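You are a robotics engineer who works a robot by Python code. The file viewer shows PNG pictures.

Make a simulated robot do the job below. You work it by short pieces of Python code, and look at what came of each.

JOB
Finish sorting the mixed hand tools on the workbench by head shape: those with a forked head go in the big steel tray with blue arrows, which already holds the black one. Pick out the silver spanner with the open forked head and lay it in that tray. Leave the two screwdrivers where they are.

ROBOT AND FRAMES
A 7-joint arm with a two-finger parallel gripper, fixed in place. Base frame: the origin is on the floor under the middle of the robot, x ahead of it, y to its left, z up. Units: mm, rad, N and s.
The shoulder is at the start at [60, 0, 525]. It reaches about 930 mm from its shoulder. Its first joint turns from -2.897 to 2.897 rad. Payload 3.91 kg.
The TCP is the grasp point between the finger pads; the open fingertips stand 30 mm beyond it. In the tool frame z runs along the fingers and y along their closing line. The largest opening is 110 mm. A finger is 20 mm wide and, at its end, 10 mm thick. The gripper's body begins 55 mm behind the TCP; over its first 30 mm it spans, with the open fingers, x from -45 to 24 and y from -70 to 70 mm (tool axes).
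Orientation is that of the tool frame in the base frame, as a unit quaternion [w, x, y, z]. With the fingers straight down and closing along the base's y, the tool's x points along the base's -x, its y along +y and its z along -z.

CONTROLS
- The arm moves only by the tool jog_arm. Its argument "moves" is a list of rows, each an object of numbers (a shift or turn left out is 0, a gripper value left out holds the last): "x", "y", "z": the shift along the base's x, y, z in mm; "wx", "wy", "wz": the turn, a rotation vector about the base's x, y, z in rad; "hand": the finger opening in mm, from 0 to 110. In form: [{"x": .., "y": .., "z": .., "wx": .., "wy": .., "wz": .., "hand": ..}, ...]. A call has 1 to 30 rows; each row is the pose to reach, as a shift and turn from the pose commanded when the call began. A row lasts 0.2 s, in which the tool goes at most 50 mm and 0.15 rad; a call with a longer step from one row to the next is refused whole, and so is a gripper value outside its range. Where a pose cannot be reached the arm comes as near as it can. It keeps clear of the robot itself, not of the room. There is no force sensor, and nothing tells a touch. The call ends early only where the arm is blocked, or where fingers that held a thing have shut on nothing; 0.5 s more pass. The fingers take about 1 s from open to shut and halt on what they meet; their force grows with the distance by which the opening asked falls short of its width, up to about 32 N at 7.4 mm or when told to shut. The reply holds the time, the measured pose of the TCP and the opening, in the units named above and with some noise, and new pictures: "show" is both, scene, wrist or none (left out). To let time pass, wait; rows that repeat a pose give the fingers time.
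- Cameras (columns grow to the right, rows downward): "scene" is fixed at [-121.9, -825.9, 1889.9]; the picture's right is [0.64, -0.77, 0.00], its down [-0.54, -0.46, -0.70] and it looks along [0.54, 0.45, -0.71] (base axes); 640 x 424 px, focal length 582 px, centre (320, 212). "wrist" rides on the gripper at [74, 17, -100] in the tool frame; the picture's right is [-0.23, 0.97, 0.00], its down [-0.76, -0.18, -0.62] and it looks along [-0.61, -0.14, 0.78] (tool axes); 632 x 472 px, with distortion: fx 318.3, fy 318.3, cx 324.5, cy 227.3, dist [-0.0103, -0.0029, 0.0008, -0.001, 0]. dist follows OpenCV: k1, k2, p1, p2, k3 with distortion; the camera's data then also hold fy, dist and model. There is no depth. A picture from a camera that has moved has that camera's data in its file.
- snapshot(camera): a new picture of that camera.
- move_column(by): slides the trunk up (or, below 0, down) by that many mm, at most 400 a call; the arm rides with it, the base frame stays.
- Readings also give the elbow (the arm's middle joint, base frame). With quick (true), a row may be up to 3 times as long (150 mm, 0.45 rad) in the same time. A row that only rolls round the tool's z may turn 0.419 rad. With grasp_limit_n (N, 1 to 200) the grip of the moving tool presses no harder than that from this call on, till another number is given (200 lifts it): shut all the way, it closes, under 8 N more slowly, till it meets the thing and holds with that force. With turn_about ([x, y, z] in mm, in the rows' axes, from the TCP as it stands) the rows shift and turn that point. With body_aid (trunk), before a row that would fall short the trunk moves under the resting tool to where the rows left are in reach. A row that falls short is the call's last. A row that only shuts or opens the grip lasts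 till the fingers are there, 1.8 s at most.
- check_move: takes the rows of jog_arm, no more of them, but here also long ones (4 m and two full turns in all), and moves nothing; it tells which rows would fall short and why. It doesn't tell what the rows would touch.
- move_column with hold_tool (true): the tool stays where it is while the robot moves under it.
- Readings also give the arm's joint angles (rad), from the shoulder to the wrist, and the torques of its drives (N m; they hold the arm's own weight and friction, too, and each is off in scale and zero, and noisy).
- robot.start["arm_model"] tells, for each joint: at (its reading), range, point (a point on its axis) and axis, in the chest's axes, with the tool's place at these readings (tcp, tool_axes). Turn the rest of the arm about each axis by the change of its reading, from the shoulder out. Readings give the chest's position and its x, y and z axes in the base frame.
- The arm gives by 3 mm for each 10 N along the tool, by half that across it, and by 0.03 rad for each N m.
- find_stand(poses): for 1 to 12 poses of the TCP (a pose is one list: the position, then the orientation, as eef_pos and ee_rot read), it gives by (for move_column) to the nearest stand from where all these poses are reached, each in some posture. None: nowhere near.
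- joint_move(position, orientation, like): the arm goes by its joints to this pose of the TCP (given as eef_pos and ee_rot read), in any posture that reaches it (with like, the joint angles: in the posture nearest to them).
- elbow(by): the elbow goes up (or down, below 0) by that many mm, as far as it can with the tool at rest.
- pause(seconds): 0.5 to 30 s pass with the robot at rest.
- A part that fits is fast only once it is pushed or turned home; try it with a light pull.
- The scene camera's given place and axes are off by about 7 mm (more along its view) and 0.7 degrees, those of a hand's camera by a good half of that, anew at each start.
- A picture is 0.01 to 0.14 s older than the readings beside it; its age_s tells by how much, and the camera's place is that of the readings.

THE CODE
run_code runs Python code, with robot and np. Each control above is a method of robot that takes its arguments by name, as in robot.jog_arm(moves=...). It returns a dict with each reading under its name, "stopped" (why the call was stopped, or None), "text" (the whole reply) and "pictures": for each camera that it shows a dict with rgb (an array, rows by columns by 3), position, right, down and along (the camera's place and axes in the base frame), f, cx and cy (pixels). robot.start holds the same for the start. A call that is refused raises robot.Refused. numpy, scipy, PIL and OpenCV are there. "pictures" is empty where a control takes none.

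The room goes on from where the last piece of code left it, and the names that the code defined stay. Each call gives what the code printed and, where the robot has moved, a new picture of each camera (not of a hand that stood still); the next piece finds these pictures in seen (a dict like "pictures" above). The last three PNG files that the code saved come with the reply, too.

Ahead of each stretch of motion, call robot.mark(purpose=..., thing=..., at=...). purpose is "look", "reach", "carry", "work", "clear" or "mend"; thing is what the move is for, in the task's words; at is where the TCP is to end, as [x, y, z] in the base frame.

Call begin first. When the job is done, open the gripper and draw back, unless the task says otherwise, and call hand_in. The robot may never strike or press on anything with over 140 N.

Request:
begin()

```text
The code runs in /workdir/runs/start0.
time_s: 0.0
eef_pos: [433.2, 112.3, 830.5]
ee_rot: [0.0, 0.0, 1.0, -0.001]
opening: 110.1
joint angles: [-0.559, 0.093, -0.311, 1.169, 0.03, 1.883, 0.258]
joint torques: [0.67, -8.77, -1.35, -5.34, -0.03, 0.1, 0.01]
elbow: [125.3, 27.8, 894.9]
trunk travel left (down, up): [-80.0, 110.0]
chest position: [0.3, 1.1, 524.6]
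chest axes: [[1.0, 0.0, -0.0013], [0.0, 1.0, -0.0016], [0.0013, 0.0016, 1.0]]
at 0 s; pictures: scene, wrist
```

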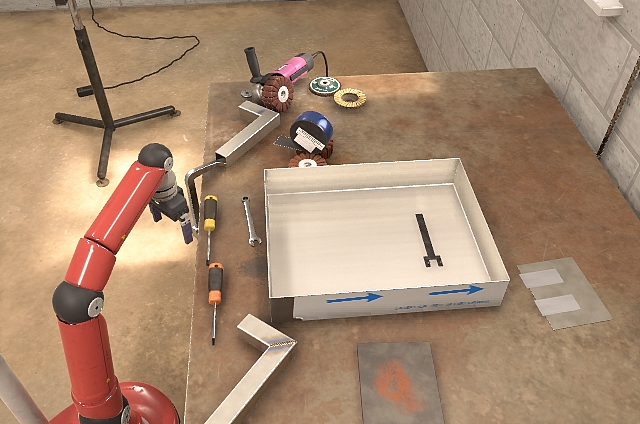

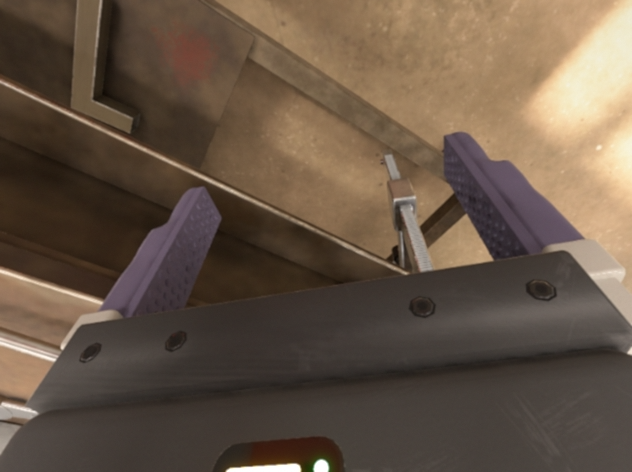

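```python
from PIL import Image
import json
s=robot.start
for k,v in s.items():
    if k not in('pictures',): print(k, v)
for c,p in s['pictures'].items():
    print(c,{k:v for k,v in p.items() if k!='rgb'})
im=Image.fromarray(s['pictures']['scene']['rgb'])
im.resize((1600,1060),Image.LANCZOS).save('scene_big.png')
im.crop((150,140,330,360)).resize((1080,1320),Image.LANCZOS).save('scene_crop.png')
```

```text
stopped None
text time_s: 0.0
eef_pos: [433.2, 112.3, 830.5]
ee_rot: [0.0, 0.0, 1.0, -0.001]
opening: 110.1
joint angles: [-0.559, 0.093, -0.311, 1.169, 0.03, 1.883, 0.258]
joint torques: [0.67, -8.77, -1.35, -5.34, -0.03, 0.1, 0.01]
elbow: [125.3, 27.8, 894.9]
trunk travel left (down, up): [-80.0, 110.0]
chest position: [0.3, 1.1, 524.6]
chest axes: [[1.0, 0.0, -0.0013], [0.0, 1.0, -0.0016], [0.0013, 0.0016, 1.0]]
time_s 0.0
eef_pos [433.2, 112.3, 830.5]
ee_rot [0.0, 0.0, 1.0, -0.001]
opening 110.1
joint angles [-0.559, 0.093, -0.311, 1.169, 0.03, 1.883, 0.258]
joint torques [0.67, -8.77, -1.35, -5.34, -0.03, 0.1, 0.01]
elbow [125.3, 27.8, 894.9]
trunk travel left (down, up) [-80.0, 110.0]
chest position [0.3, 1.1, 524.6]
chest axes [[1.0, 0.0, -0.0013], [0.0, 1.0, -0.0016], [0.0013, 0.0016, 1.0]]
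arm_model {'at': [-0.55885, 0.09268, -0.31015, 1.16937, 0.02985, 1.88321, 0.25901], 'range': [[-2.86234, 2.86234], [-1.46608, 2.05949], [-2.56563, 2.56563], [0.03491, 2.56563], [-2.86234, 2.86234], [-2.00713, 2.00713], [-3.00197, 3.00197]], 'point': [[59.5, -0.6, -167.2], [59.3, -0.8, 0.3], [68.0, 4.5, 112.2], [124.9, 26.2, 369.9], [215.0, 51.1, 440.2], [431.0, 108.3, 513.0], [431.1, 108.4, 443.0]], 'axis': [[0.0013, 0.0016, -1.0], [-0.5302, 0.8479, 0.0007], [0.0772, 0.0475, 0.9959], [-0.2472, 0.9686, -0.027], [0.9193, 0.2433, 0.3095], [-0.2562, 0.9666, 0.0013], [0.0019, 0.0019, -1.0]], 'slides': [False, False, False, False, False, False, False], 'tcp': [431.4, 108.7, 308.0], 'tool_axes': [[-1.0, -0.0001, -0.0019], [-0.0001, 1.0, 0.0019], [0.0019, 0.0019, -1.0]]}
scene {'position': array([-121.9, -825.9, 1889.9]), 'right': array([ 0.6421, -0.7666,  0.    ]), 'down': array([-0.5444, -0.4559, -0.7041]), 'along': array([ 0.5398,  0.4521, -0.7101]), 'f': 582.5, 'cx': 320.0, 'cy': 212.0, 'age_s': 0.024}
wrist {'position': array([359.2, 129. , 930.1]), 'right': array([ 0.2273,  0.9739, -0.0025]), 'down': array([ 0.7619, -0.1763,  0.6233]), 'along': array([ 0.6066, -0.1436, -0.782 ]), 'f': 318.3, 'cx': 324.5, 'cy': 227.3, 'fy': 318.3, 'dist': array([-0.0103, -0.0029,  0.0008, -0.001 ,  0.    ]), 'model': 'radial', 'age_s': 0.029}
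at 0 s; pictures: scene_big.png, scene_crop.png
```

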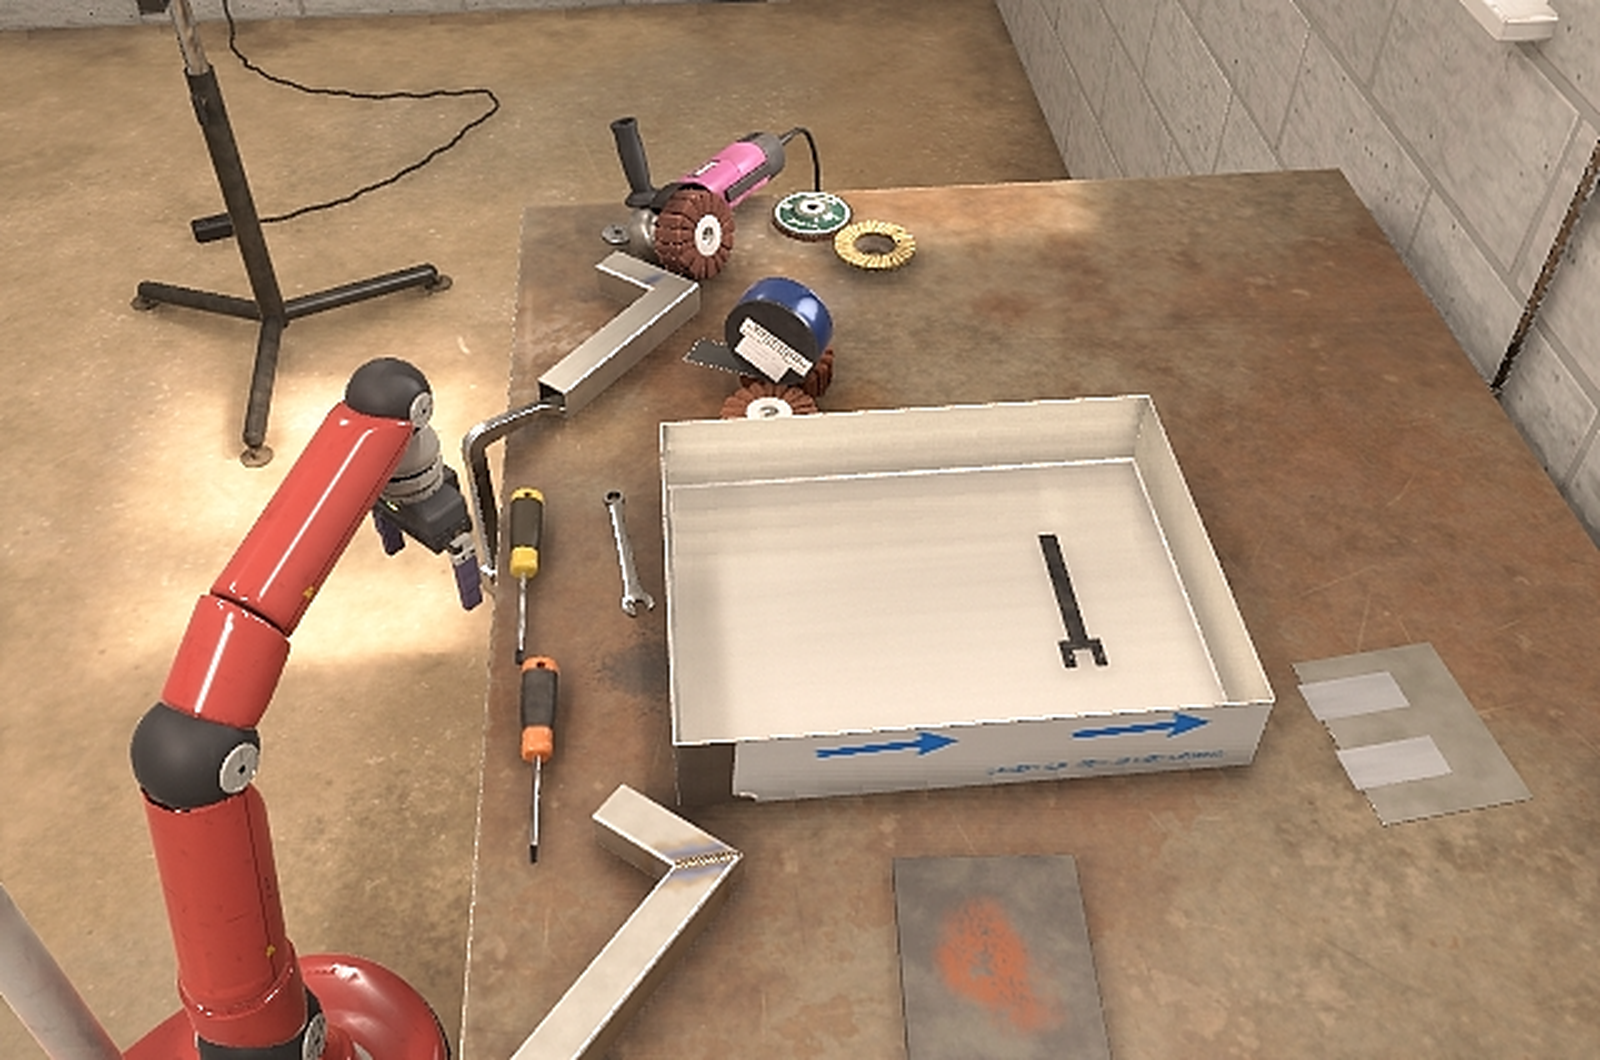

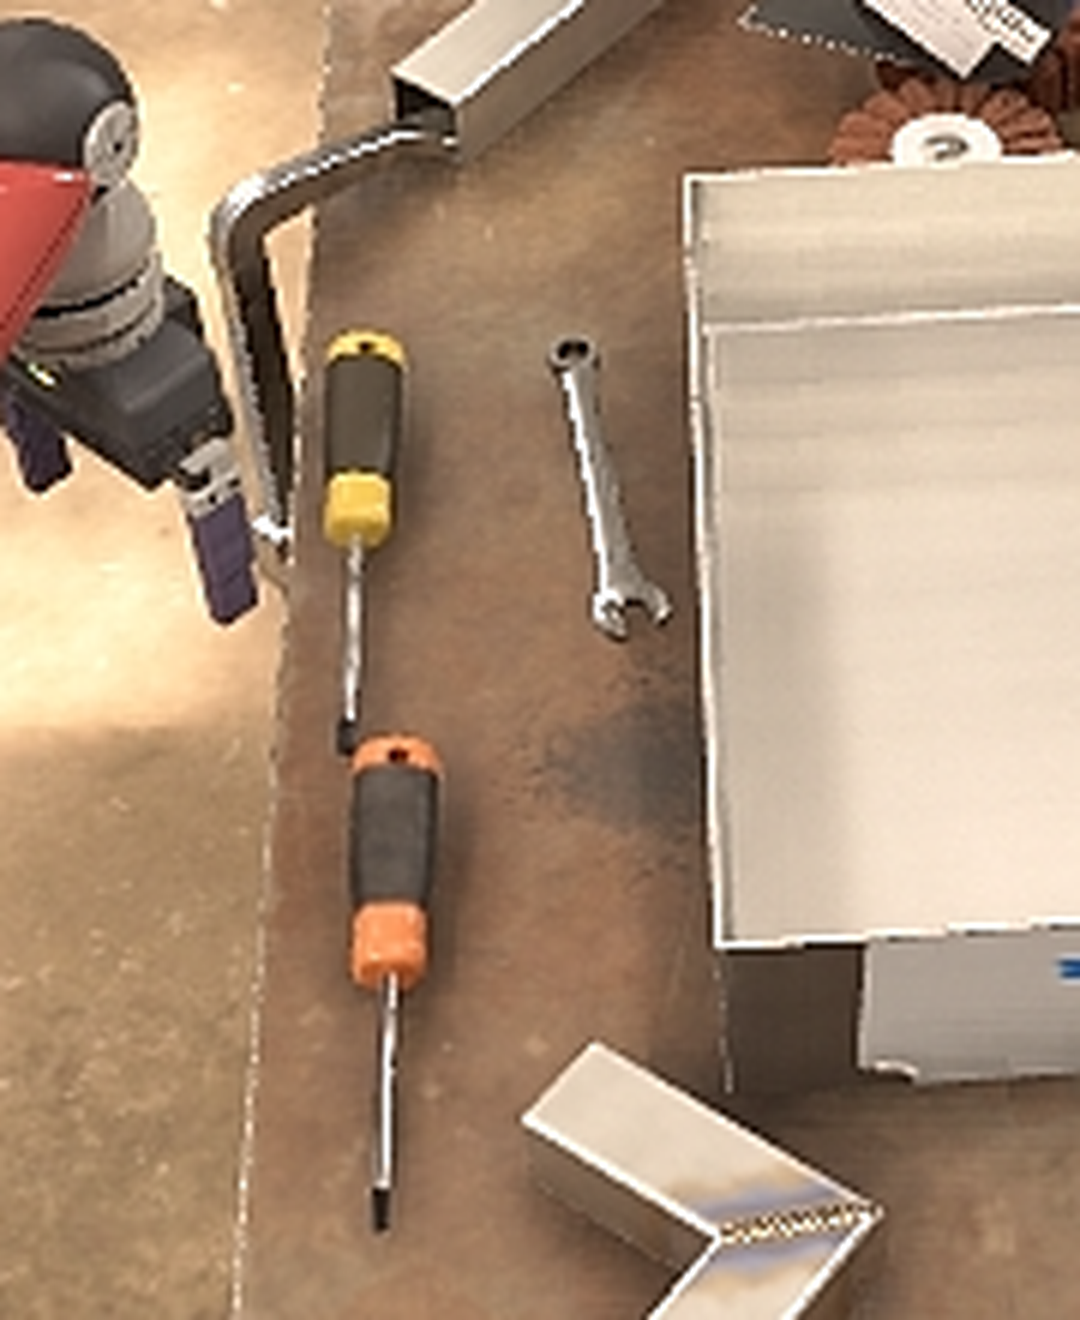

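```python
import cv2
def ray(p,u,v):
    if 'dist' in p:
        K=np.array([[p['f'],0,p['cx']],[0,p.get('fy',p['f']),p['cy']],[0,0,1]])
        x,y=cv2.undistortPoints(np.array([[[u,v]]],float),K,np.array(p['dist']))[0,0]
    else:
        x,y=(u-p['cx'])/p['f'],(v-p['cy'])/p['f']
    d=np.array(p['along'])+x*np.array(p['right'])+y*np.array(p['down'])
    return np.array(p['position'],float),d/np.linalg.norm(d)
def onz(p,u,v,z):
    o,d=ray(p,u,v); return o+d*(z-o[2])/d[2]
def proj(p,P):
    q=np.array(P,float)-p['position']; x,y,z=q@p['right'],q@p['down'],q@p['along']
    if 'dist' in p:
        K=np.array([[p['f'],0,p['cx']],[0,p.get('fy',p['f']),p['cy']],[0,0,1]])
        return cv2.projectPoints(np.array([[x,y,z]]),np.zeros(3),np.zeros(3),K,np.array(p['dist']))[0][0,0]
    return np.array([p['cx']+p['f']*x/z,p['cy']+p['f']*y/z])
def tri(*rays):
    A=np.zeros((3,3));b=np.zeros(3)
    for o,d in rays:
        M=np.eye(3)-np.outer(d,d);A+=M;b+=M@o
    P=np.linalg.solve(A,b)
    return P,[float(np.linalg.norm(np.cross(P-o,d))) for o,d in rays]
def crop(p,box,k,name):
    im=Image.fromarray(p['rgb']).crop(box); im.resize((im.width*k,im.height*k),Image.BICUBIC).save(name)
S0=s['pictures']['scene'];W0=s['pictures']['wrist']
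np.set_printoptions(precision=1,suppress=True)
crop(W0,(0,0,632,472),2,'w.png')
crop(W0,(0,230,160,472),5,'w2.png')
crop(S0,(170,150,240,260),12,'s2.png')
for z in (700,750,800,850,900):
    print(z,[onz(S0,u,v,z) for u,v in [(210,84),(185,420),(245.5,199),(255,242),(535,68)]])
print(proj(S0,s['eef_pos']),proj(S0,[433,112-60,800]),proj(S0,[433,112+60,800]))
```

```text
700 [array([1031.1,  667.5,  700. ]), array([ 121.4, -248. ,  700. ]), array([683.2, 134.3, 700. ]), array([579.8,  -6.2, 700. ]), array([1901.2, -200.2,  700. ])]
750 [array([982.7, 604.8, 750. ]), array([ 111.2, -272.3,  750. ]), array([649.4,  93.9, 750. ]), array([550.3, -40.6, 750. ]), array([1816.2, -226.5,  750. ])]
800 [array([934.2, 542. , 800. ]), array([ 100.9, -296.6,  800. ]), array([615.5,  53.6, 800. ]), array([520.8, -75.1, 800. ]), array([1731.2, -252.8,  800. ])]
850 [array([885.8, 479.3, 850. ]), array([  90.7, -320.9,  850. ]), array([581.7,  13.2, 850. ]), array([ 491.3, -109.5,  850. ]), array([1646.1, -279.1,  850. ])]
900 [array([837.3, 416.5, 900. ]), array([  80.5, -345.1,  900. ]), array([547.9, -27.1, 900. ]), array([ 461.8, -144. ,  900. ]), array([1561.1, -305.4,  900. ])]
[176.8 218.3] [194.5 237.8] [163.9 216. ]
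at 0 s; pictures: w.png, w2.png, s2.png
```

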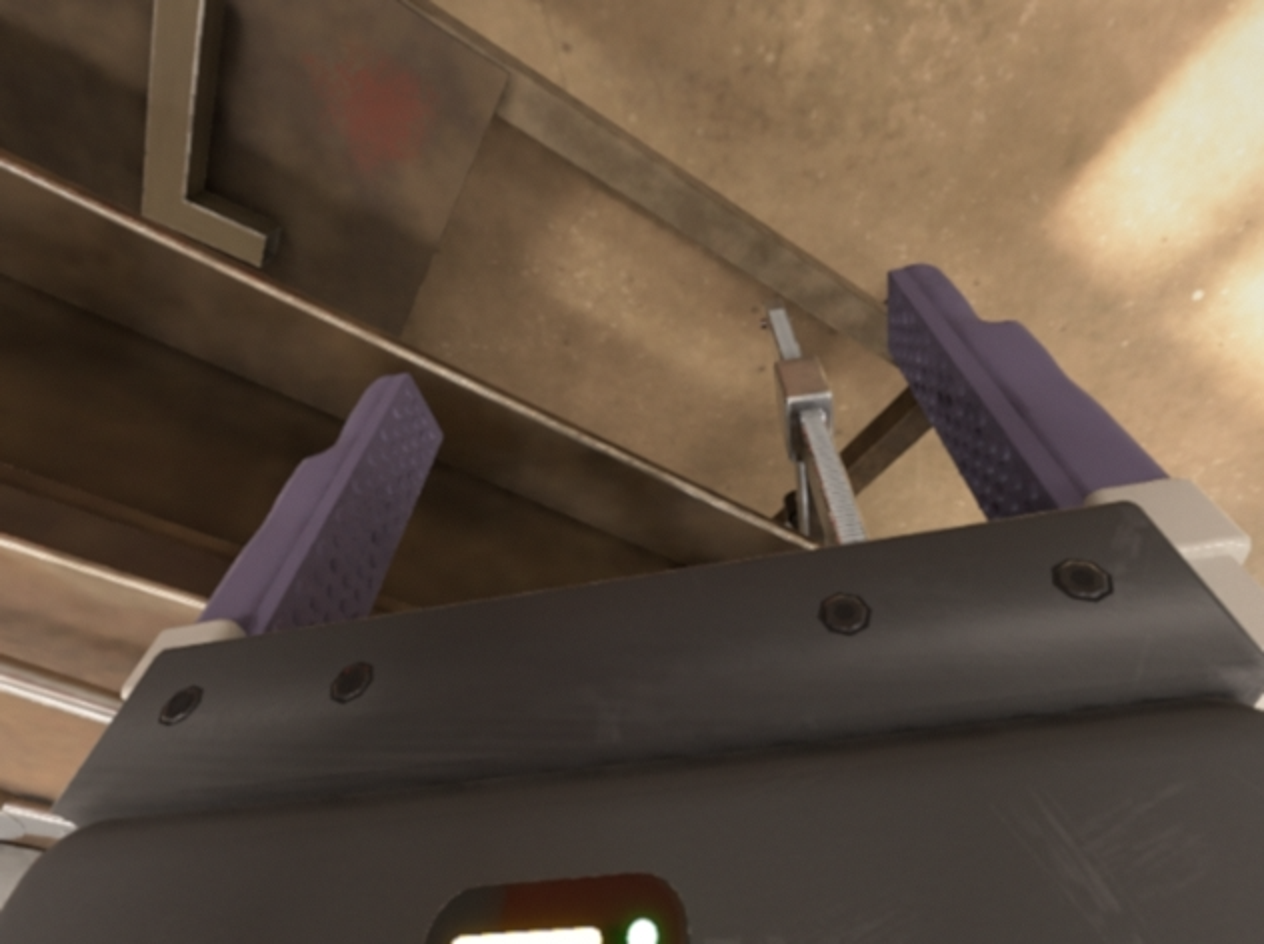

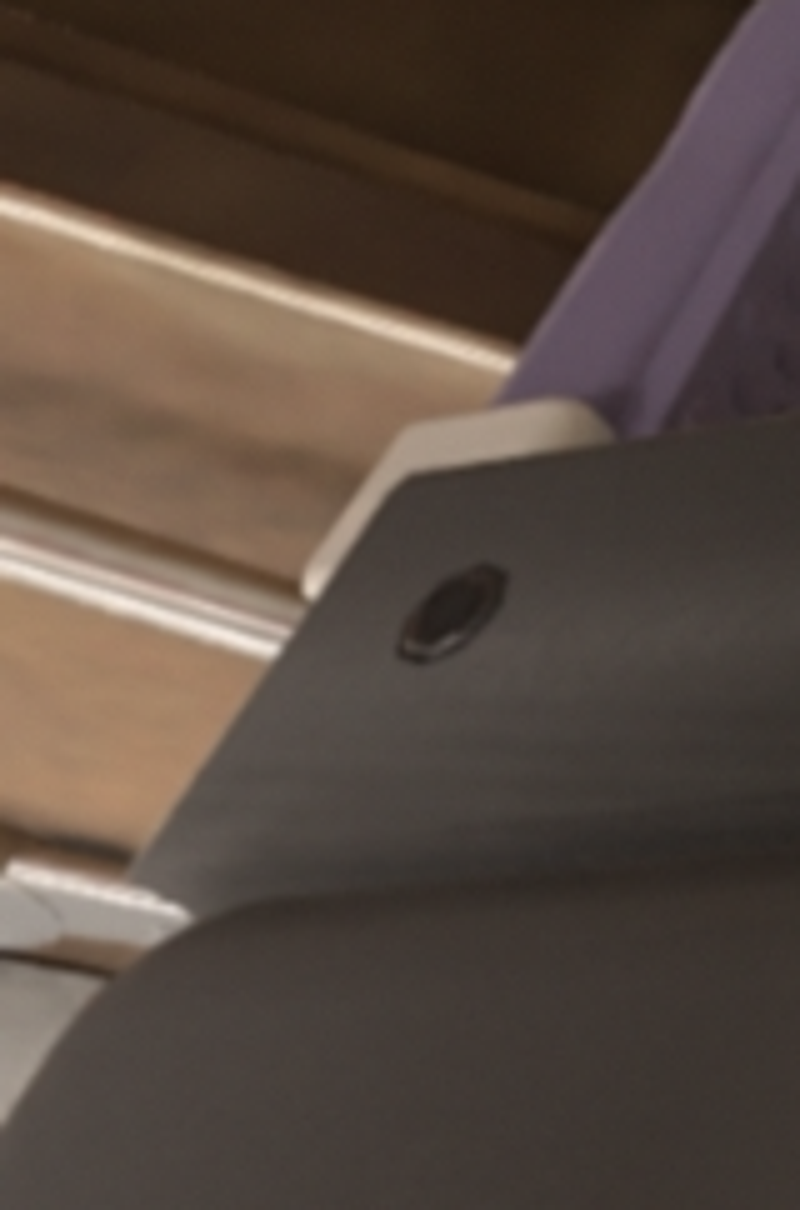

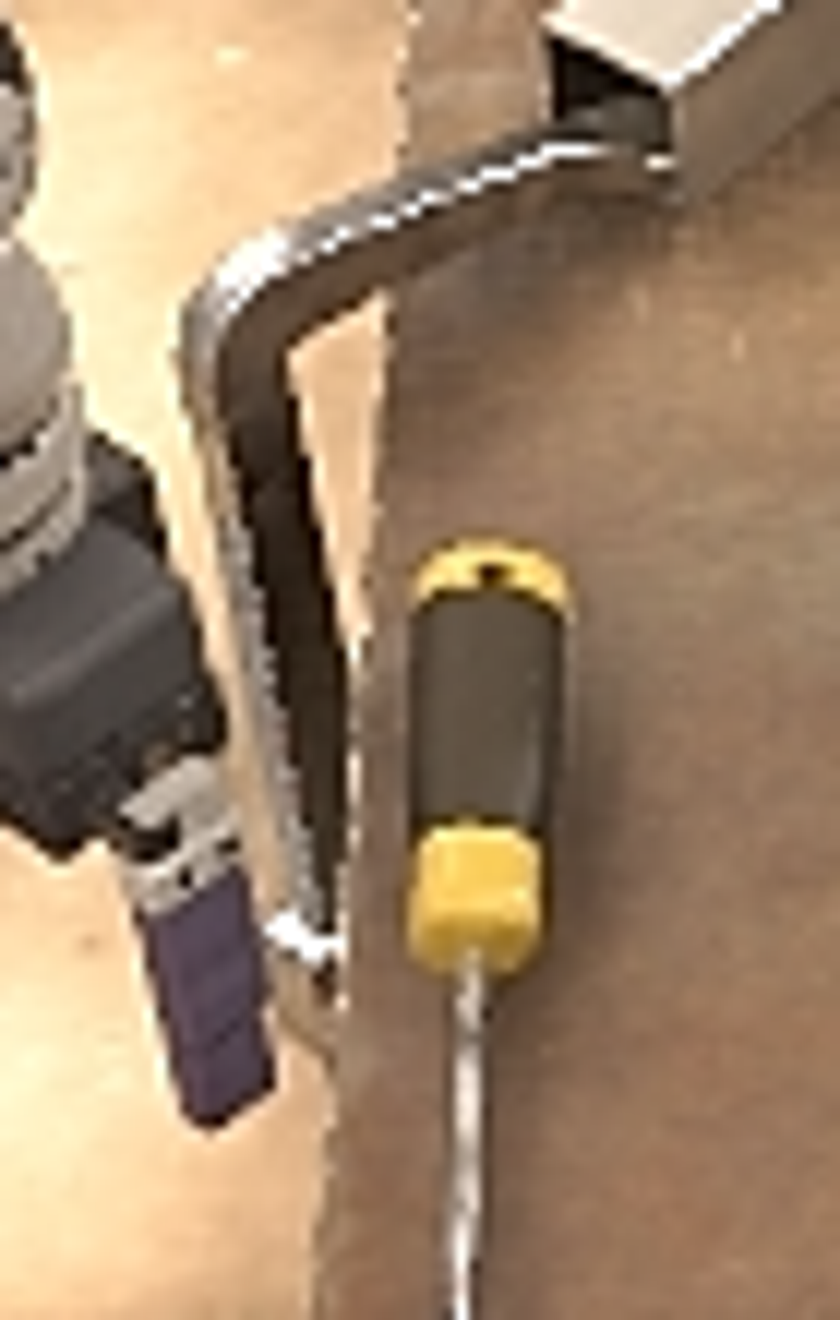

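```python
def plane(p,a,b):
    o,d1=ray(p,*a);_,d2=ray(p,*b);n=np.cross(d1,d2);return o,n/np.linalg.norm(n)
def hit(r,pl):
    o,d=r;return o+d*((pl[0]-o)@pl[1])/(d@pl[1])
for du,dv in[(0,0),(5,-3.5)]:
    pe=plane(S0,(209.8+du,84+dv),(184.7+du,420+dv))
    print('edge',[hit(ray(W0,*q),pe) for q in[(0,270),(100,301.5)]])
    ps=plane(S0,(208.7+du,233+dv),(207.8+du,258+dv))
    print('shaft',[hit(ray(W0,*q),ps) for q in[(0,338),(56,356)]])
    pp=plane(S0,(245+du,198.5+dv),(254+du,240+dv))
    print('sp',[hit(ray(W0,*q),pp) for q in[(2,408),(30,414)]])
# finger tips in wrist
for y in(-55,55):
  for x in(-10,10): print(proj(W0,[433.2+x,112.3+y,800.5]), proj(S0,[433.2+x,112.3+y*65/55,800.5]))
```

```text
edge [array([411. ,   1.2, 854.2]), array([433.9,  24.2, 854.1])]
shaft [array([434. , -12.5, 864.6]), array([447.7,   1.4, 865.8])]
sp [array([502.6, -91.4, 855.9]), array([511.2, -79.7, 856.5])]
edge [array([415.2,  -9.1, 848.2]), array([440. ,  15.7, 847.9])]
shaft [array([439.3, -22.7, 859.9]), array([454.1,  -7.8, 861.2])]
sp [array([ 510.6, -103.7,  851.7]), array([519.8, -91.4, 852.4])]
[208.3 186.4] [192.8 240.8]
[225.8 219.2] [198.8 236.2]
[447.3 136.1] [159.6 217. ]
[447.1 176.5] [165.6 212.8]
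at 0 s; pictures: none, as the robot has not moved
```

```python
crop(S0,(230,150,320,330),7,'s2.png')
crop(S0,(430,145,520,325),7,'s3.png')
Z=852
def height(p,bot,top,z0):
    B=onz(p,*bot,z0); P,e=tri((B,np.array([0,0,1.])),ray(p,*top)); return B,P,e
print(height(S0,(271.3,322),(269.3,297.2),Z))
print(height(S0,(500.5,305),(509,280),Z))
print(height(S0,(453.5,183.3),(459.3,158),Z+2))
print(height(S0,(267.3,194.5),(264.3,169.3),Z+2))
for q in[(269.3,297.2),(509,280),(459.3,158),(264.3,169.3)]: print(onz(S0,*q,Z+90))
for q in[(245,198.3),(255,241)]: print(onz(S0,*q,Z+4))
```

```text
(array([ 350. , -296.4,  852. ]), array([ 350.4, -296.8,  939.1]), [0.580079814010102, 0.5800798140101115])
(array([ 700.6, -647. ,  852. ]), array([ 700.5, -646.3,  938.3]), [0.7399460308501091, 0.7399460308501125])
(array([ 972.9, -367.5,  854. ]), array([ 973. , -367.8,  940.7]), [0.2779025760459798, 0.2779025760456943])
(array([627. , -21.2, 854. ]), array([626.3, -20.6, 940.2]), [0.9426959379108665, 0.9426959379108184])
[ 349.4 -298.8  942. ]
[ 697.1 -646.3  942. ]
[ 971.5 -368.7  942. ]
[624.2 -21.5 942. ]
[578.7  11.2 856. ]
[ 490.1 -111.4  856. ]
at 0 s; pictures: s2.png, s3.png
```

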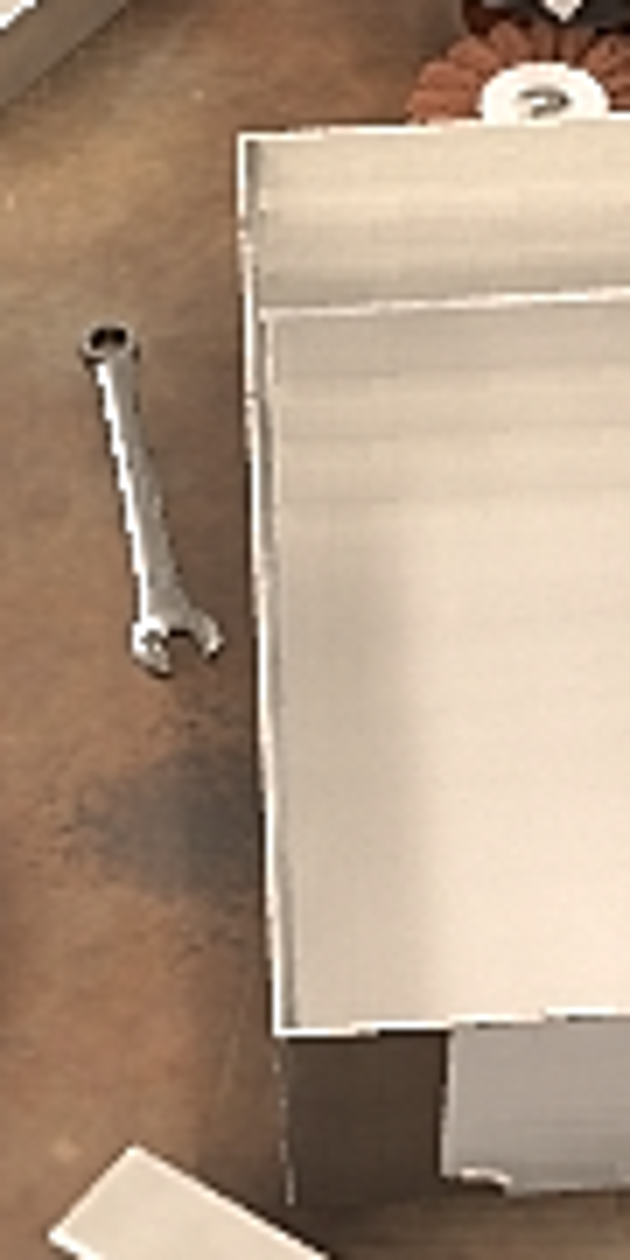

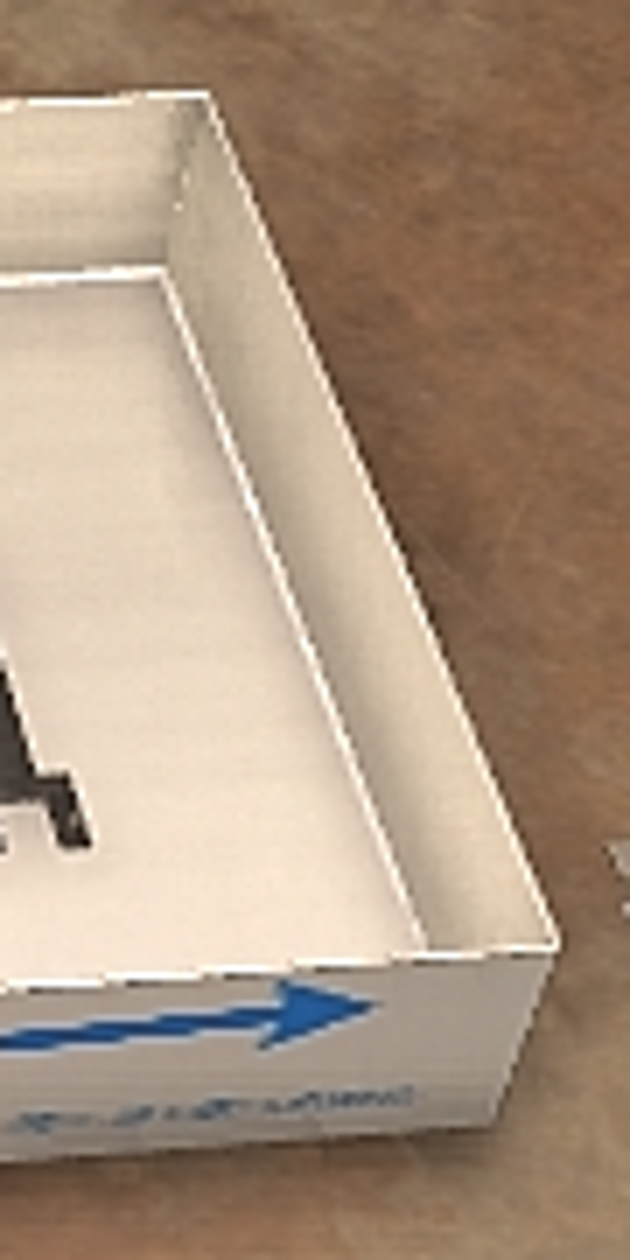

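```python
from scipy.spatial.transform import Rotation as Rot
def Rq(q): return Rot.from_quat([q[1],q[2],q[3],q[0]])
def qR(R): q=R.as_quat(); return [float(q[3]),*map(float,q[:3])]
R0=Rq(s['ee_rot']);P0=np.array(s['eef_pos'])
def tool_pt(u,v,axis,val):
    o,d=ray(W0,u,v);o=R0.inv().apply(o-P0);d=R0.inv().apply(d);return o+d*(val-o[axis])/d[axis]
for n,q,x in[('bodyL',(80,325),24),('bodyR',(567,251),24),('mountL',(82,314),15),('mountLin',(118,311),15),('mountR',(593,240),15),('mountRin',(545,246),15),('tipL',(204,187),10),('tipLo',(187,190),10),('tipR',(444,136),10),('tipRo',(468,133),10),('stepR',(508,161),10),('baseR',(584,238),10)]:
    print(n,tool_pt(*q,0,x))
Rd=Rot.from_quat([0,1,0,0])
def ori(yaw,lean,pitch):
    # yaw: direction of the spanner axis; lean: top of the hand away from the tray; pitch: top of the hand back along the axis
    a=np.array([np.cos(yaw),np.sin(yaw),0]);n=np.array([-a[1],a[0],0])
    return Rot.from_rotvec(-a*lean)*Rot.from_rotvec(-n*pitch)*Rot.from_rotvec([0,0,yaw])*Rd
D=np.radians
print(ori(D(54),D(10),D(10)).as_matrix().round(2).tolist())
for P,l,pt in[([534,-50,884],7,0),([515,-40,950],7,0),([515,-40,970],7,0),([525,-45,995],7,0),([525,-45,995],15,10),([560,-120,995],20,10),([560,-200,995],25,10),([570,-200,886],7,0),([540,-230,886],7,0)]:
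    print(P,l,pt,robot.find_stand(poses=[P+qR(ori(D(54),D(l),D(pt)))])['text'])
```

```text
bodyL [ 24.  -54.8 -55.4]
bodyR [ 24.   51.9 -55.7]
mountL [ 15.  -69.7 -43.3]
mountLin [ 15.  -57.1 -44.4]
mountR [ 15.   64.9 -45.8]
mountRin [ 15.   54.9 -45.3]
tipL [ 10.  -57.3  30.4]
tipLo [ 10.  -66.4  31.1]
tipR [10.  53.9 30.6]
tipRo [10.  63.2 28.7]
stepR [10.  67.4  1.4]
baseR [ 10.   67.6 -40.1]
[[-0.55, -0.8, 0.24], [-0.81, 0.58, 0.04], [-0.17, -0.17, -0.97]]
[534, -50, 884] 7 0 by: 100.0
[515, -40, 950] 7 0 by: 100.0
[515, -40, 970] 7 0 by: None
[525, -45, 995] 7 0 by: None
[525, -45, 995] 15 10 by: None
[560, -120, 995] 20 10 by: None
[560, -200, 995] 25 10 by: None
[570, -200, 886] 7 0 by: None
[540, -230, 886] 7 0 by: None
at 0 s; pictures: scene, wrist
```

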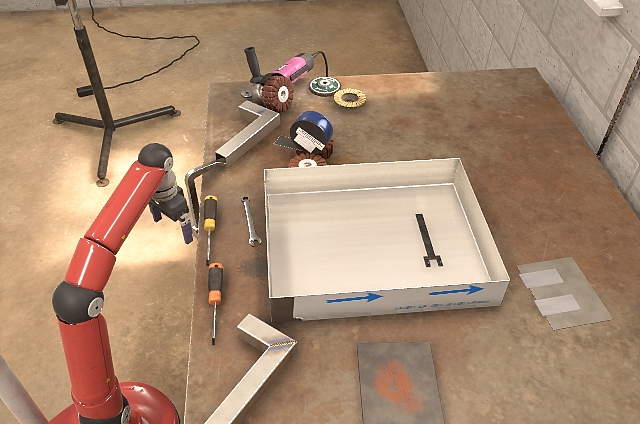

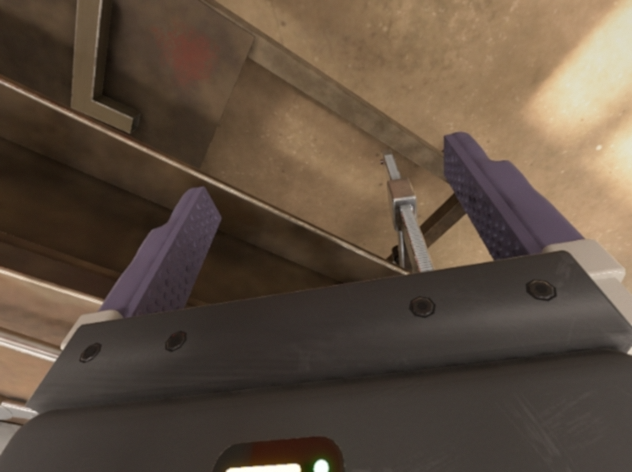

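```python
from scipy.optimize import least_squares
am=s['arm_model'];AT=np.array(am['at']);RG=np.array(am['range']);PT=np.array(am['point']);AX=np.array(am['axis']);AX/=np.linalg.norm(AX,axis=1)[:,None]
CH=np.array(s['chest position']);CA=np.array(s['chest axes']).T
def fk(q,up=110):
    p=np.array(am['tcp']);R=np.array(am['tool_axes']).T
    for i in range(6,-1,-1):
        M=Rot.from_rotvec(AX[i]*(q[i]-AT[i])).as_matrix();p=PT[i]+M@(p-PT[i]);R=M@R
    return CH+[0,0,up]+CA@p,Rot.from_matrix(CA@R)
def ik(P,R,q0=AT):
    def f(q):
        p,r=fk(q);return np.r_[p-P,300*(r*R.inv()).as_rotvec(),0.5*(q[2]-q0[2])]
    r=least_squares(f,q0);return r.x,np.linalg.norm(r.fun[:6])
print(fk(AT,0)[0])
for P,l,pt in[([534,-50,884],7,0),([515,-40,950],7,0),([515,-40,970],7,0),([525,-45,990],7,0),([520,-45,990],15,10),([520,-45,990],20,5),([520,-130,988],20,5),([530,-220,988],25,5),([530,-220,930],15,0),([540,-230,886],7,0),([520,-255,886],7,0),([520,-255,886],9,0),([500,-265,886],8,0)]:
    q,e=ik(np.array(P),ori(D(54),D(l),D(pt)));print(P,l,pt,np.round(q,2).tolist(),round(e,1))
```

```text
[432.1 110.3 831.9]
[534, -50, 884] 7 0 [-0.15, 0.24, -0.31, 1.17, 0.01, 1.64, -1.09] 0.0
[515, -40, 950] 7 0 [-0.15, 0.26, -0.31, 0.93, 0.02, 1.85, -1.08] 0.0
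[515, -40, 970] 7 0 [-0.12, 0.31, -0.31, 0.8, 0.04, 1.94, -1.09] 0.0
[525, -45, 990] 7 0 [-0.05, 0.43, -0.31, 0.53, 0.09, 2.09, -1.12] 0.0
[520, -45, 990] 15 10 [-0.11, 0.2, -0.31, 0.91, 0.11, 1.73, -1.11] 0.0
[520, -45, 990] 20 5 [-0.19, 0.17, -0.31, 0.96, -0.04, 1.67, -1.08] 0.0
[520, -130, 988] 20 5 [0.04, 0.21, -0.31, 0.91, 0.05, 1.67, -1.28] 0.0
[530, -220, 988] 25 5 [0.25, 0.29, -0.31, 0.83, 0.13, 1.59, -1.46] 0.0
[530, -220, 930] 15 0 [0.23, 0.33, -0.31, 0.92, 0.07, 1.65, -1.44] 0.0
[540, -230, 886] 7 0 [0.27, 0.42, -0.31, 0.9, 0.12, 1.72, -1.46] 0.0
[520, -255, 886] 7 0 [0.32, 0.4, -0.31, 0.94, 0.12, 1.7, -1.52] 0.0
[520, -255, 886] 9 0 [0.31, 0.37, -0.31, 0.98, 0.1, 1.65, -1.52] 0.0
[500, -265, 886] 8 0 [0.34, 0.34, -0.31, 1.02, 0.1, 1.65, -1.55] 0.0
at 0 s; pictures: none, as the robot has not moved
```

```python
robot.mark(purpose="reach",thing="silver spanner",at=[433,112,940])
r=robot.move_column(by=110);print(r['text'])
```

```text
time_s: 1.9
eef_pos: [434.4, 113.7, 941.4]
ee_rot: [-0.001, 0.0, 1.0, -0.001]
opening: 110.1
joint angles: [-0.562, 0.093, -0.311, 1.173, 0.03, 1.881, 0.26]
joint torques: [1.52, -8.57, -1.27, -5.66, 0.02, 0.1, -0.06]
elbow: [127.5, 24.7, 1003.5]
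trunk travel left (down, up): [-190.0, 0.0]
chest position: [0.3, 1.3, 635.8]
chest axes: [[1.0, 0.0, -0.0013], [0.0, 1.0, -0.0016], [0.0013, 0.0016, 1.0]]
at 2 s; pictures: scene, wrist
```

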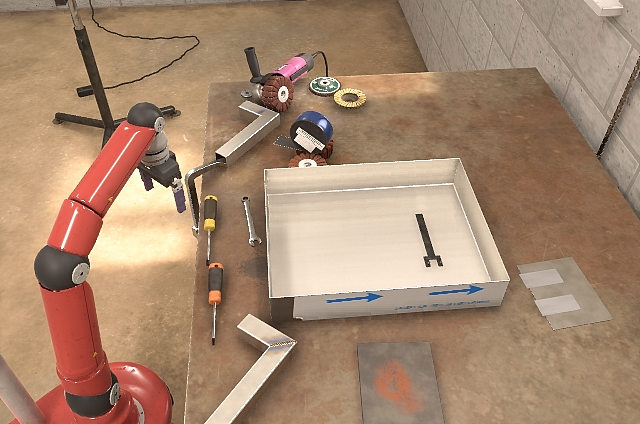

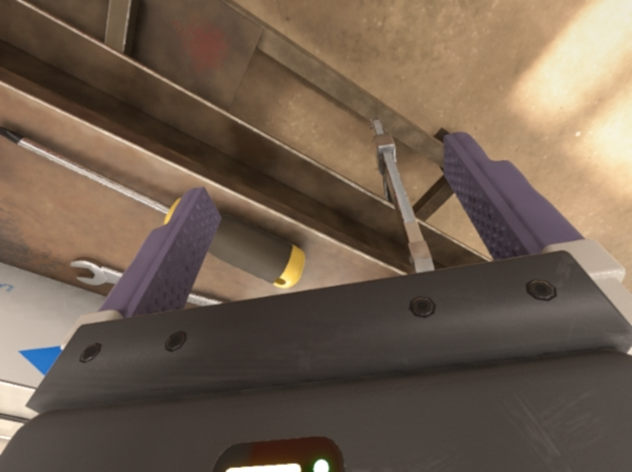

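```python
W1=seen['wrist'];S1=seen['scene']
crop(W1,(0,230,240,450),5,'w2.png')
crop(W1,(0,40,440,300),3,'w.png')
pe=plane(W1,(0,81),(400,272))
print('edge',[hit(ray(W0,*q),pe) for q in[(0,270),(100,301.5)]])
ps=plane(W1,(25,144.5),(160,207))
print('shaft',[hit(ray(W0,*q),ps) for q in[(0,338),(56,356)]])
print(tri(ray(W1,95,274.5),ray(S0,255.3,240.3)),tri(ray(W1,95,274.5),ray(S0,255.3+5,240.3-3.5)))
print([onz(W1,*q,850) for q in[(0,263),(100,295)]],[onz(W1,*q,937) for q in[(0,380),(33,388)]])
```

```text
edge [array([415.4,  -9.6, 847.8]), array([440.5,  15. , 847.4])]
shaft [array([441.2, -26.3, 858.3]), array([456.2, -10.9, 859.6])]
(array([ 502.5, -104.5,  852.3]), [7.12473809400837, 7.124738094008189]) (array([ 511. , -108.7,  852.1]), [0.6196045008337214, 0.6196045008337596])
[array([ 482.8, -182.8,  850. ]), array([ 538.5, -125.6,  850. ])] [array([ 520.4, -137.2,  937. ]), array([ 535.1, -123.2,  937. ])]
at 2 s; pictures: w2.png, w.png
```

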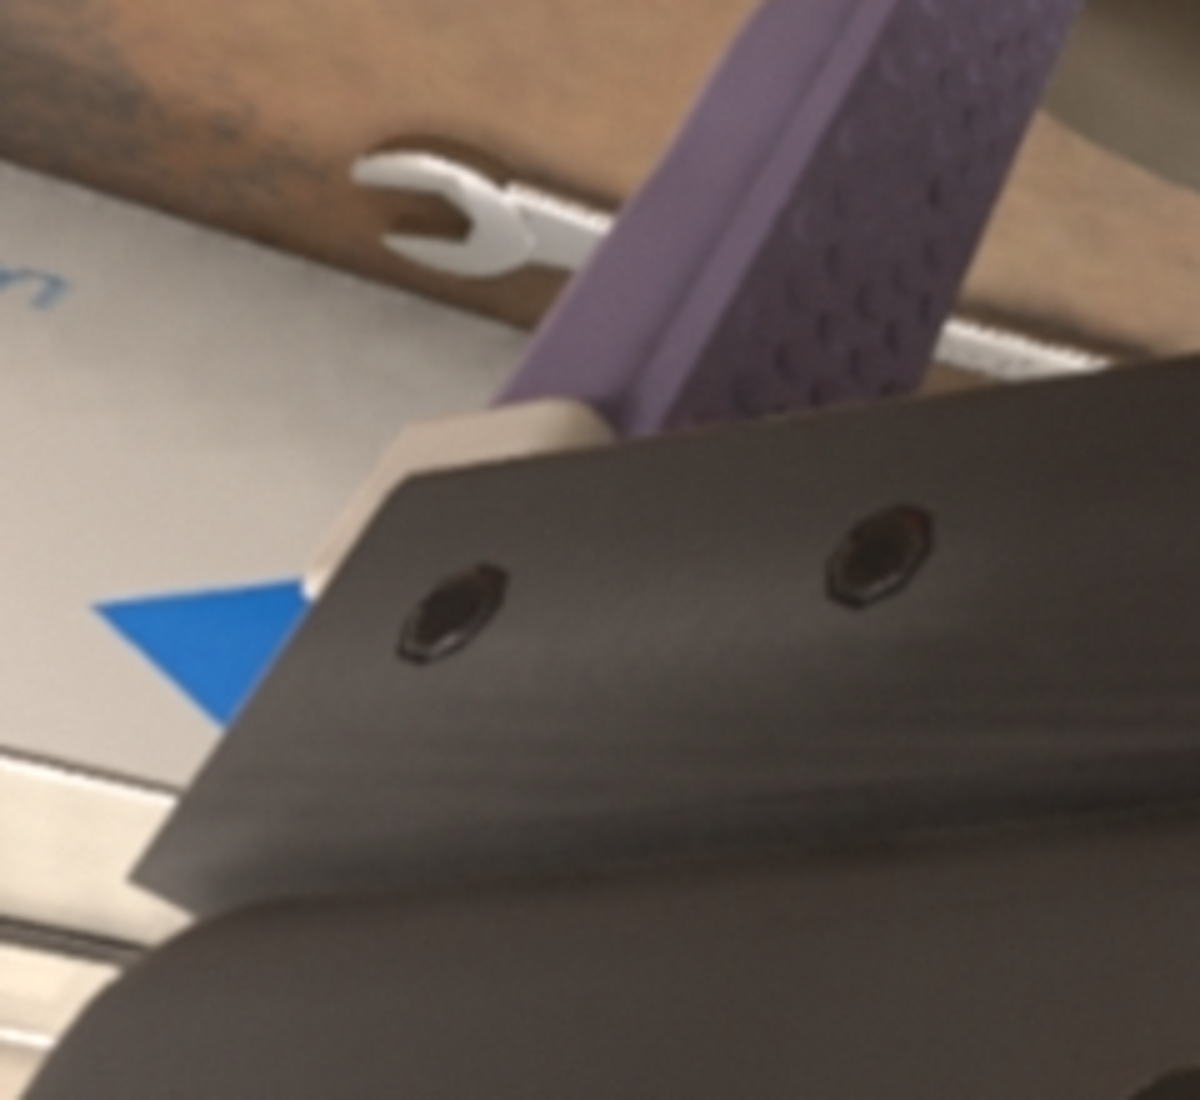

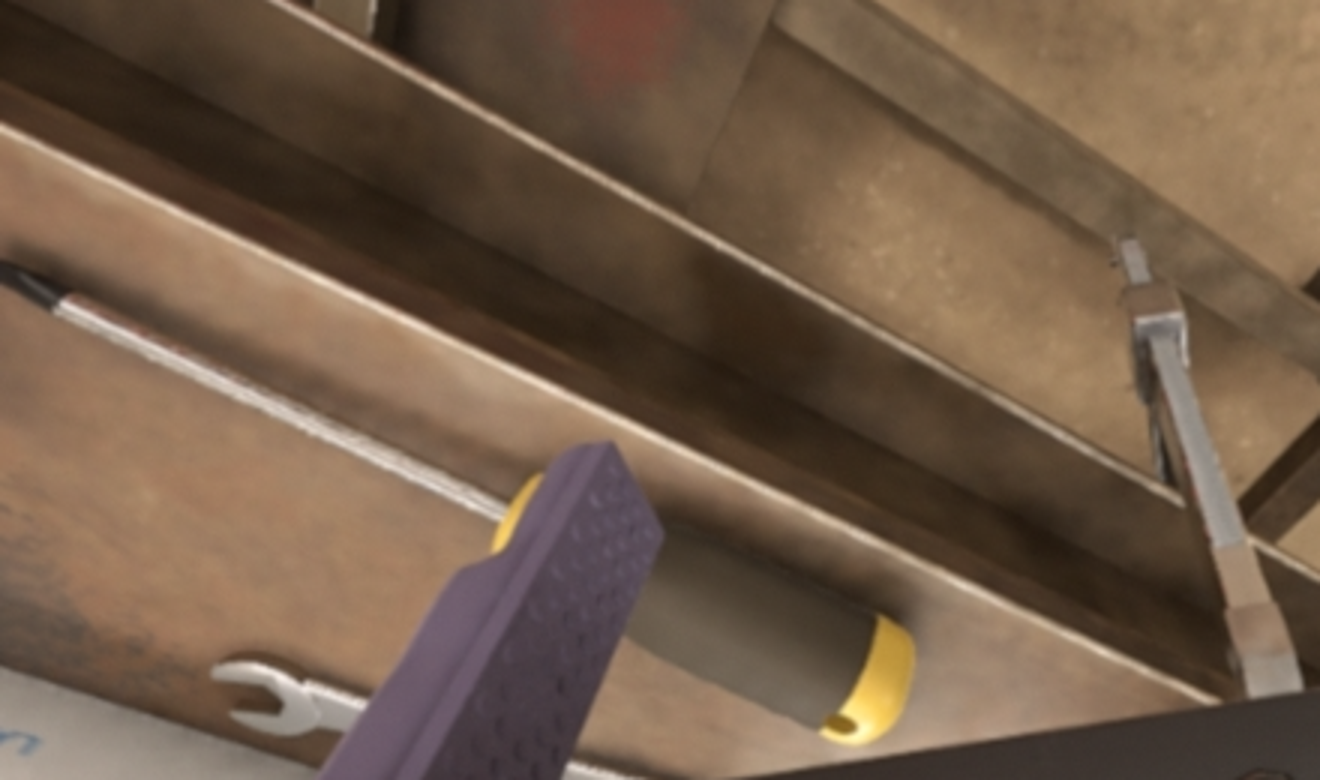

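```python
ring=onz(S0,245.3+5,198.5-3.5,853);fork=onz(S0,255.3+5,240.3-3.5,853)
yaw=np.arctan2(*(ring-fork)[[1,0]]);G=(ring*0.46+fork*0.54);print(ring,fork,np.degrees(yaw),G)
Rg=ori(yaw,D(7),0);zt=Rg.apply([0,0,1])
Ppre=np.r_[G[:2],849]-zt*(30+70)
cmdP=np.array(r['eef_pos']);cmdR=Rq(r['ee_rot'])
def rows_of(poses):
    out=[]
    for P,R,h in poses:
        d=P-cmdP;w=(R*cmdR.inv()).as_rotvec()
        row=dict(zip(['x','y','z','wx','wy','wz'],map(float,[*d,*w])))
        if h is not None: row['hand']=float(h)
        out.append(row)
    return out
def go(poses,**kw):
    global cmdP,cmdR
    r=robot.jog_arm(moves=rows_of(poses),**kw)
    cmdP,cmdR=poses[-1][0].copy(),poses[-1][1]
    print(r['text'],'\nstopped',r['stopped'],'err',np.array(r['eef_pos'])-cmdP,np.degrees((Rq(r['ee_rot'])*cmdR.inv()).as_rotvec()))
    return r
def slerp(A,B,t): return Rot.from_rotvec((B*A.inv()).as_rotvec()*t)*A
ts=[0.06,0.17,0.31,0.45,0.59,0.73,0.86,0.95,1.0]
path=[(cmdP+(Ppre-cmdP)*t+[0,0,8*np.sin(np.pi*t)],slerp(cmdR,Rg,t),36) for t in ts]
print(Ppre)
c=robot.check_move(moves=rows_of(path));print(c['text'])
```

```text
[598.2  11.9 853. ] [ 509.7 -109.6  853. ] 53.93955548371534 [550.4 -53.7 853. ]
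[540.6 -46.5 948.3]
every row is in reach
at 2 s; pictures: scene, wrist
```

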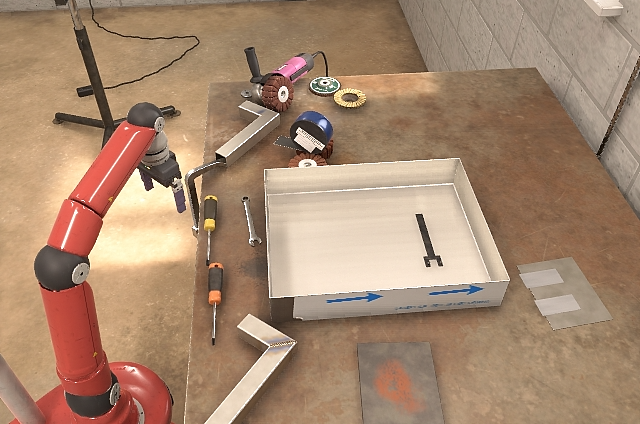

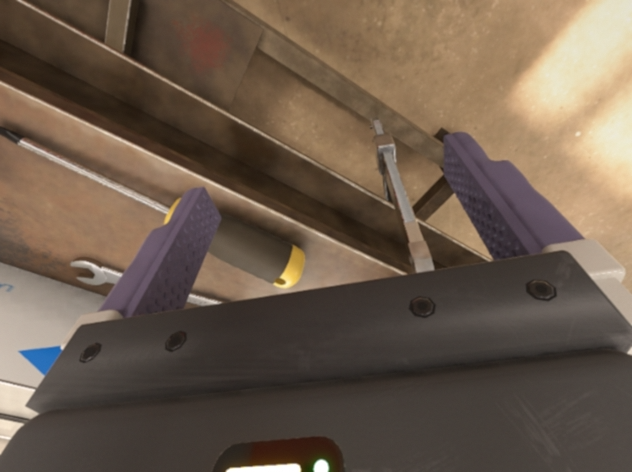

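```python
robot.mark(purpose="reach",thing="silver spanner",at=Ppre.tolist())
r=go(path)
```

```text
time_s: 4.7
eef_pos: [537.7, -49.0, 946.5]
ee_rot: [0.027, -0.451, 0.89, -0.054]
opening: 35.3
joint angles: [-0.115, 0.342, -0.34, 0.82, 0.066, 1.885, -1.114]
joint torques: [1.28, -12.81, -1.77, -4.83, -0.11, 0.01, 0.04]
elbow: [218.5, 5.2, 974.4]
joints allow a turn about the tool's z of: [4.363, -1.92]
trunk travel left (down, up): [-190.0, 0.0]
chest position: [0.8, 0.9, 635.8]
chest axes: [[1.0, 0.0, -0.0021], [0.0, 1.0, -0.0009], [0.0021, 0.0009, 1.0]] 
stopped None err [-2.9 -2.5 -1.8] [ 0.   0.1 -0.2]
at 5 s; pictures: scene, wrist
```

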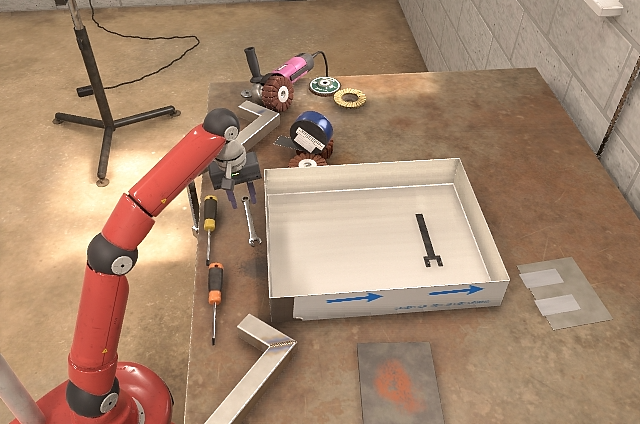

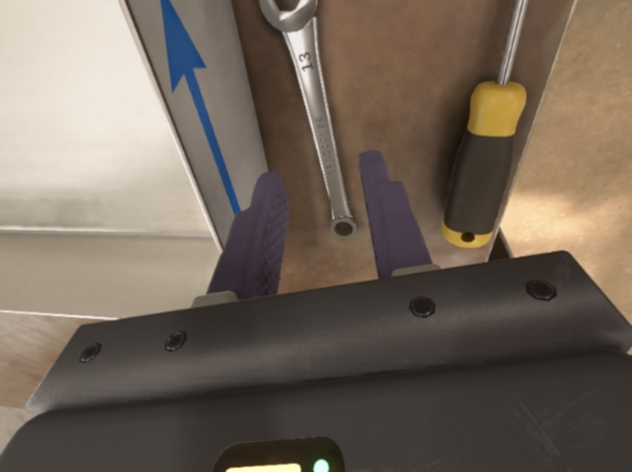

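```python
W2=seen['wrist'];S2=seen['scene']
print({k:v for k,v in W2.items() if k in('position',)})
crop(W2,(230,0,420,250),5,'w2.png')
crop(W2,(420,0,620,270),4,'w3.png')
crop(W2,(100,0,300,270),4,'w4.png')
print('hole',tri(ray(W1,280.5,281.5),ray(W2,467.5,237)))
print('throat',tri(ray(W1,94,274.5),ray(W2,286,10)))
print('edge',[hit(ray(W2,*q),pe) for q in[(574,5),(497,235)]])
print('rim',[hit(ray(W2,*q),plane(W1,(0,380),(33,388))) for q in[(123,0),(219,245)]])
print('foot',[hit(ray(W2,*q),plane(W1,(0,262),(104,295.5))) for q in[(232,0),(268,168)]])
```

```text
{'position': array([ 471.6,  -91.3, 1045.4])}
hole (array([528.2,  56.7, 879.8]), [0.6397635487924874, 0.6397635487922938])
throat (array([ 513.4, -111.2,  851. ]), [0.8947668702183649, 0.8947668702181492])
edge [array([419.1,  -6.2, 847.7]), array([522.7,  98.3, 848.8])]
rim [array([ 527.4, -142.8,  934. ]), array([599. , -70. , 935.1])]
foot [array([ 530.1, -135.4,  848.7]), array([601.3, -64.8, 847.8])]
at 5 s; pictures: w2.png, w3.png, w4.png
```

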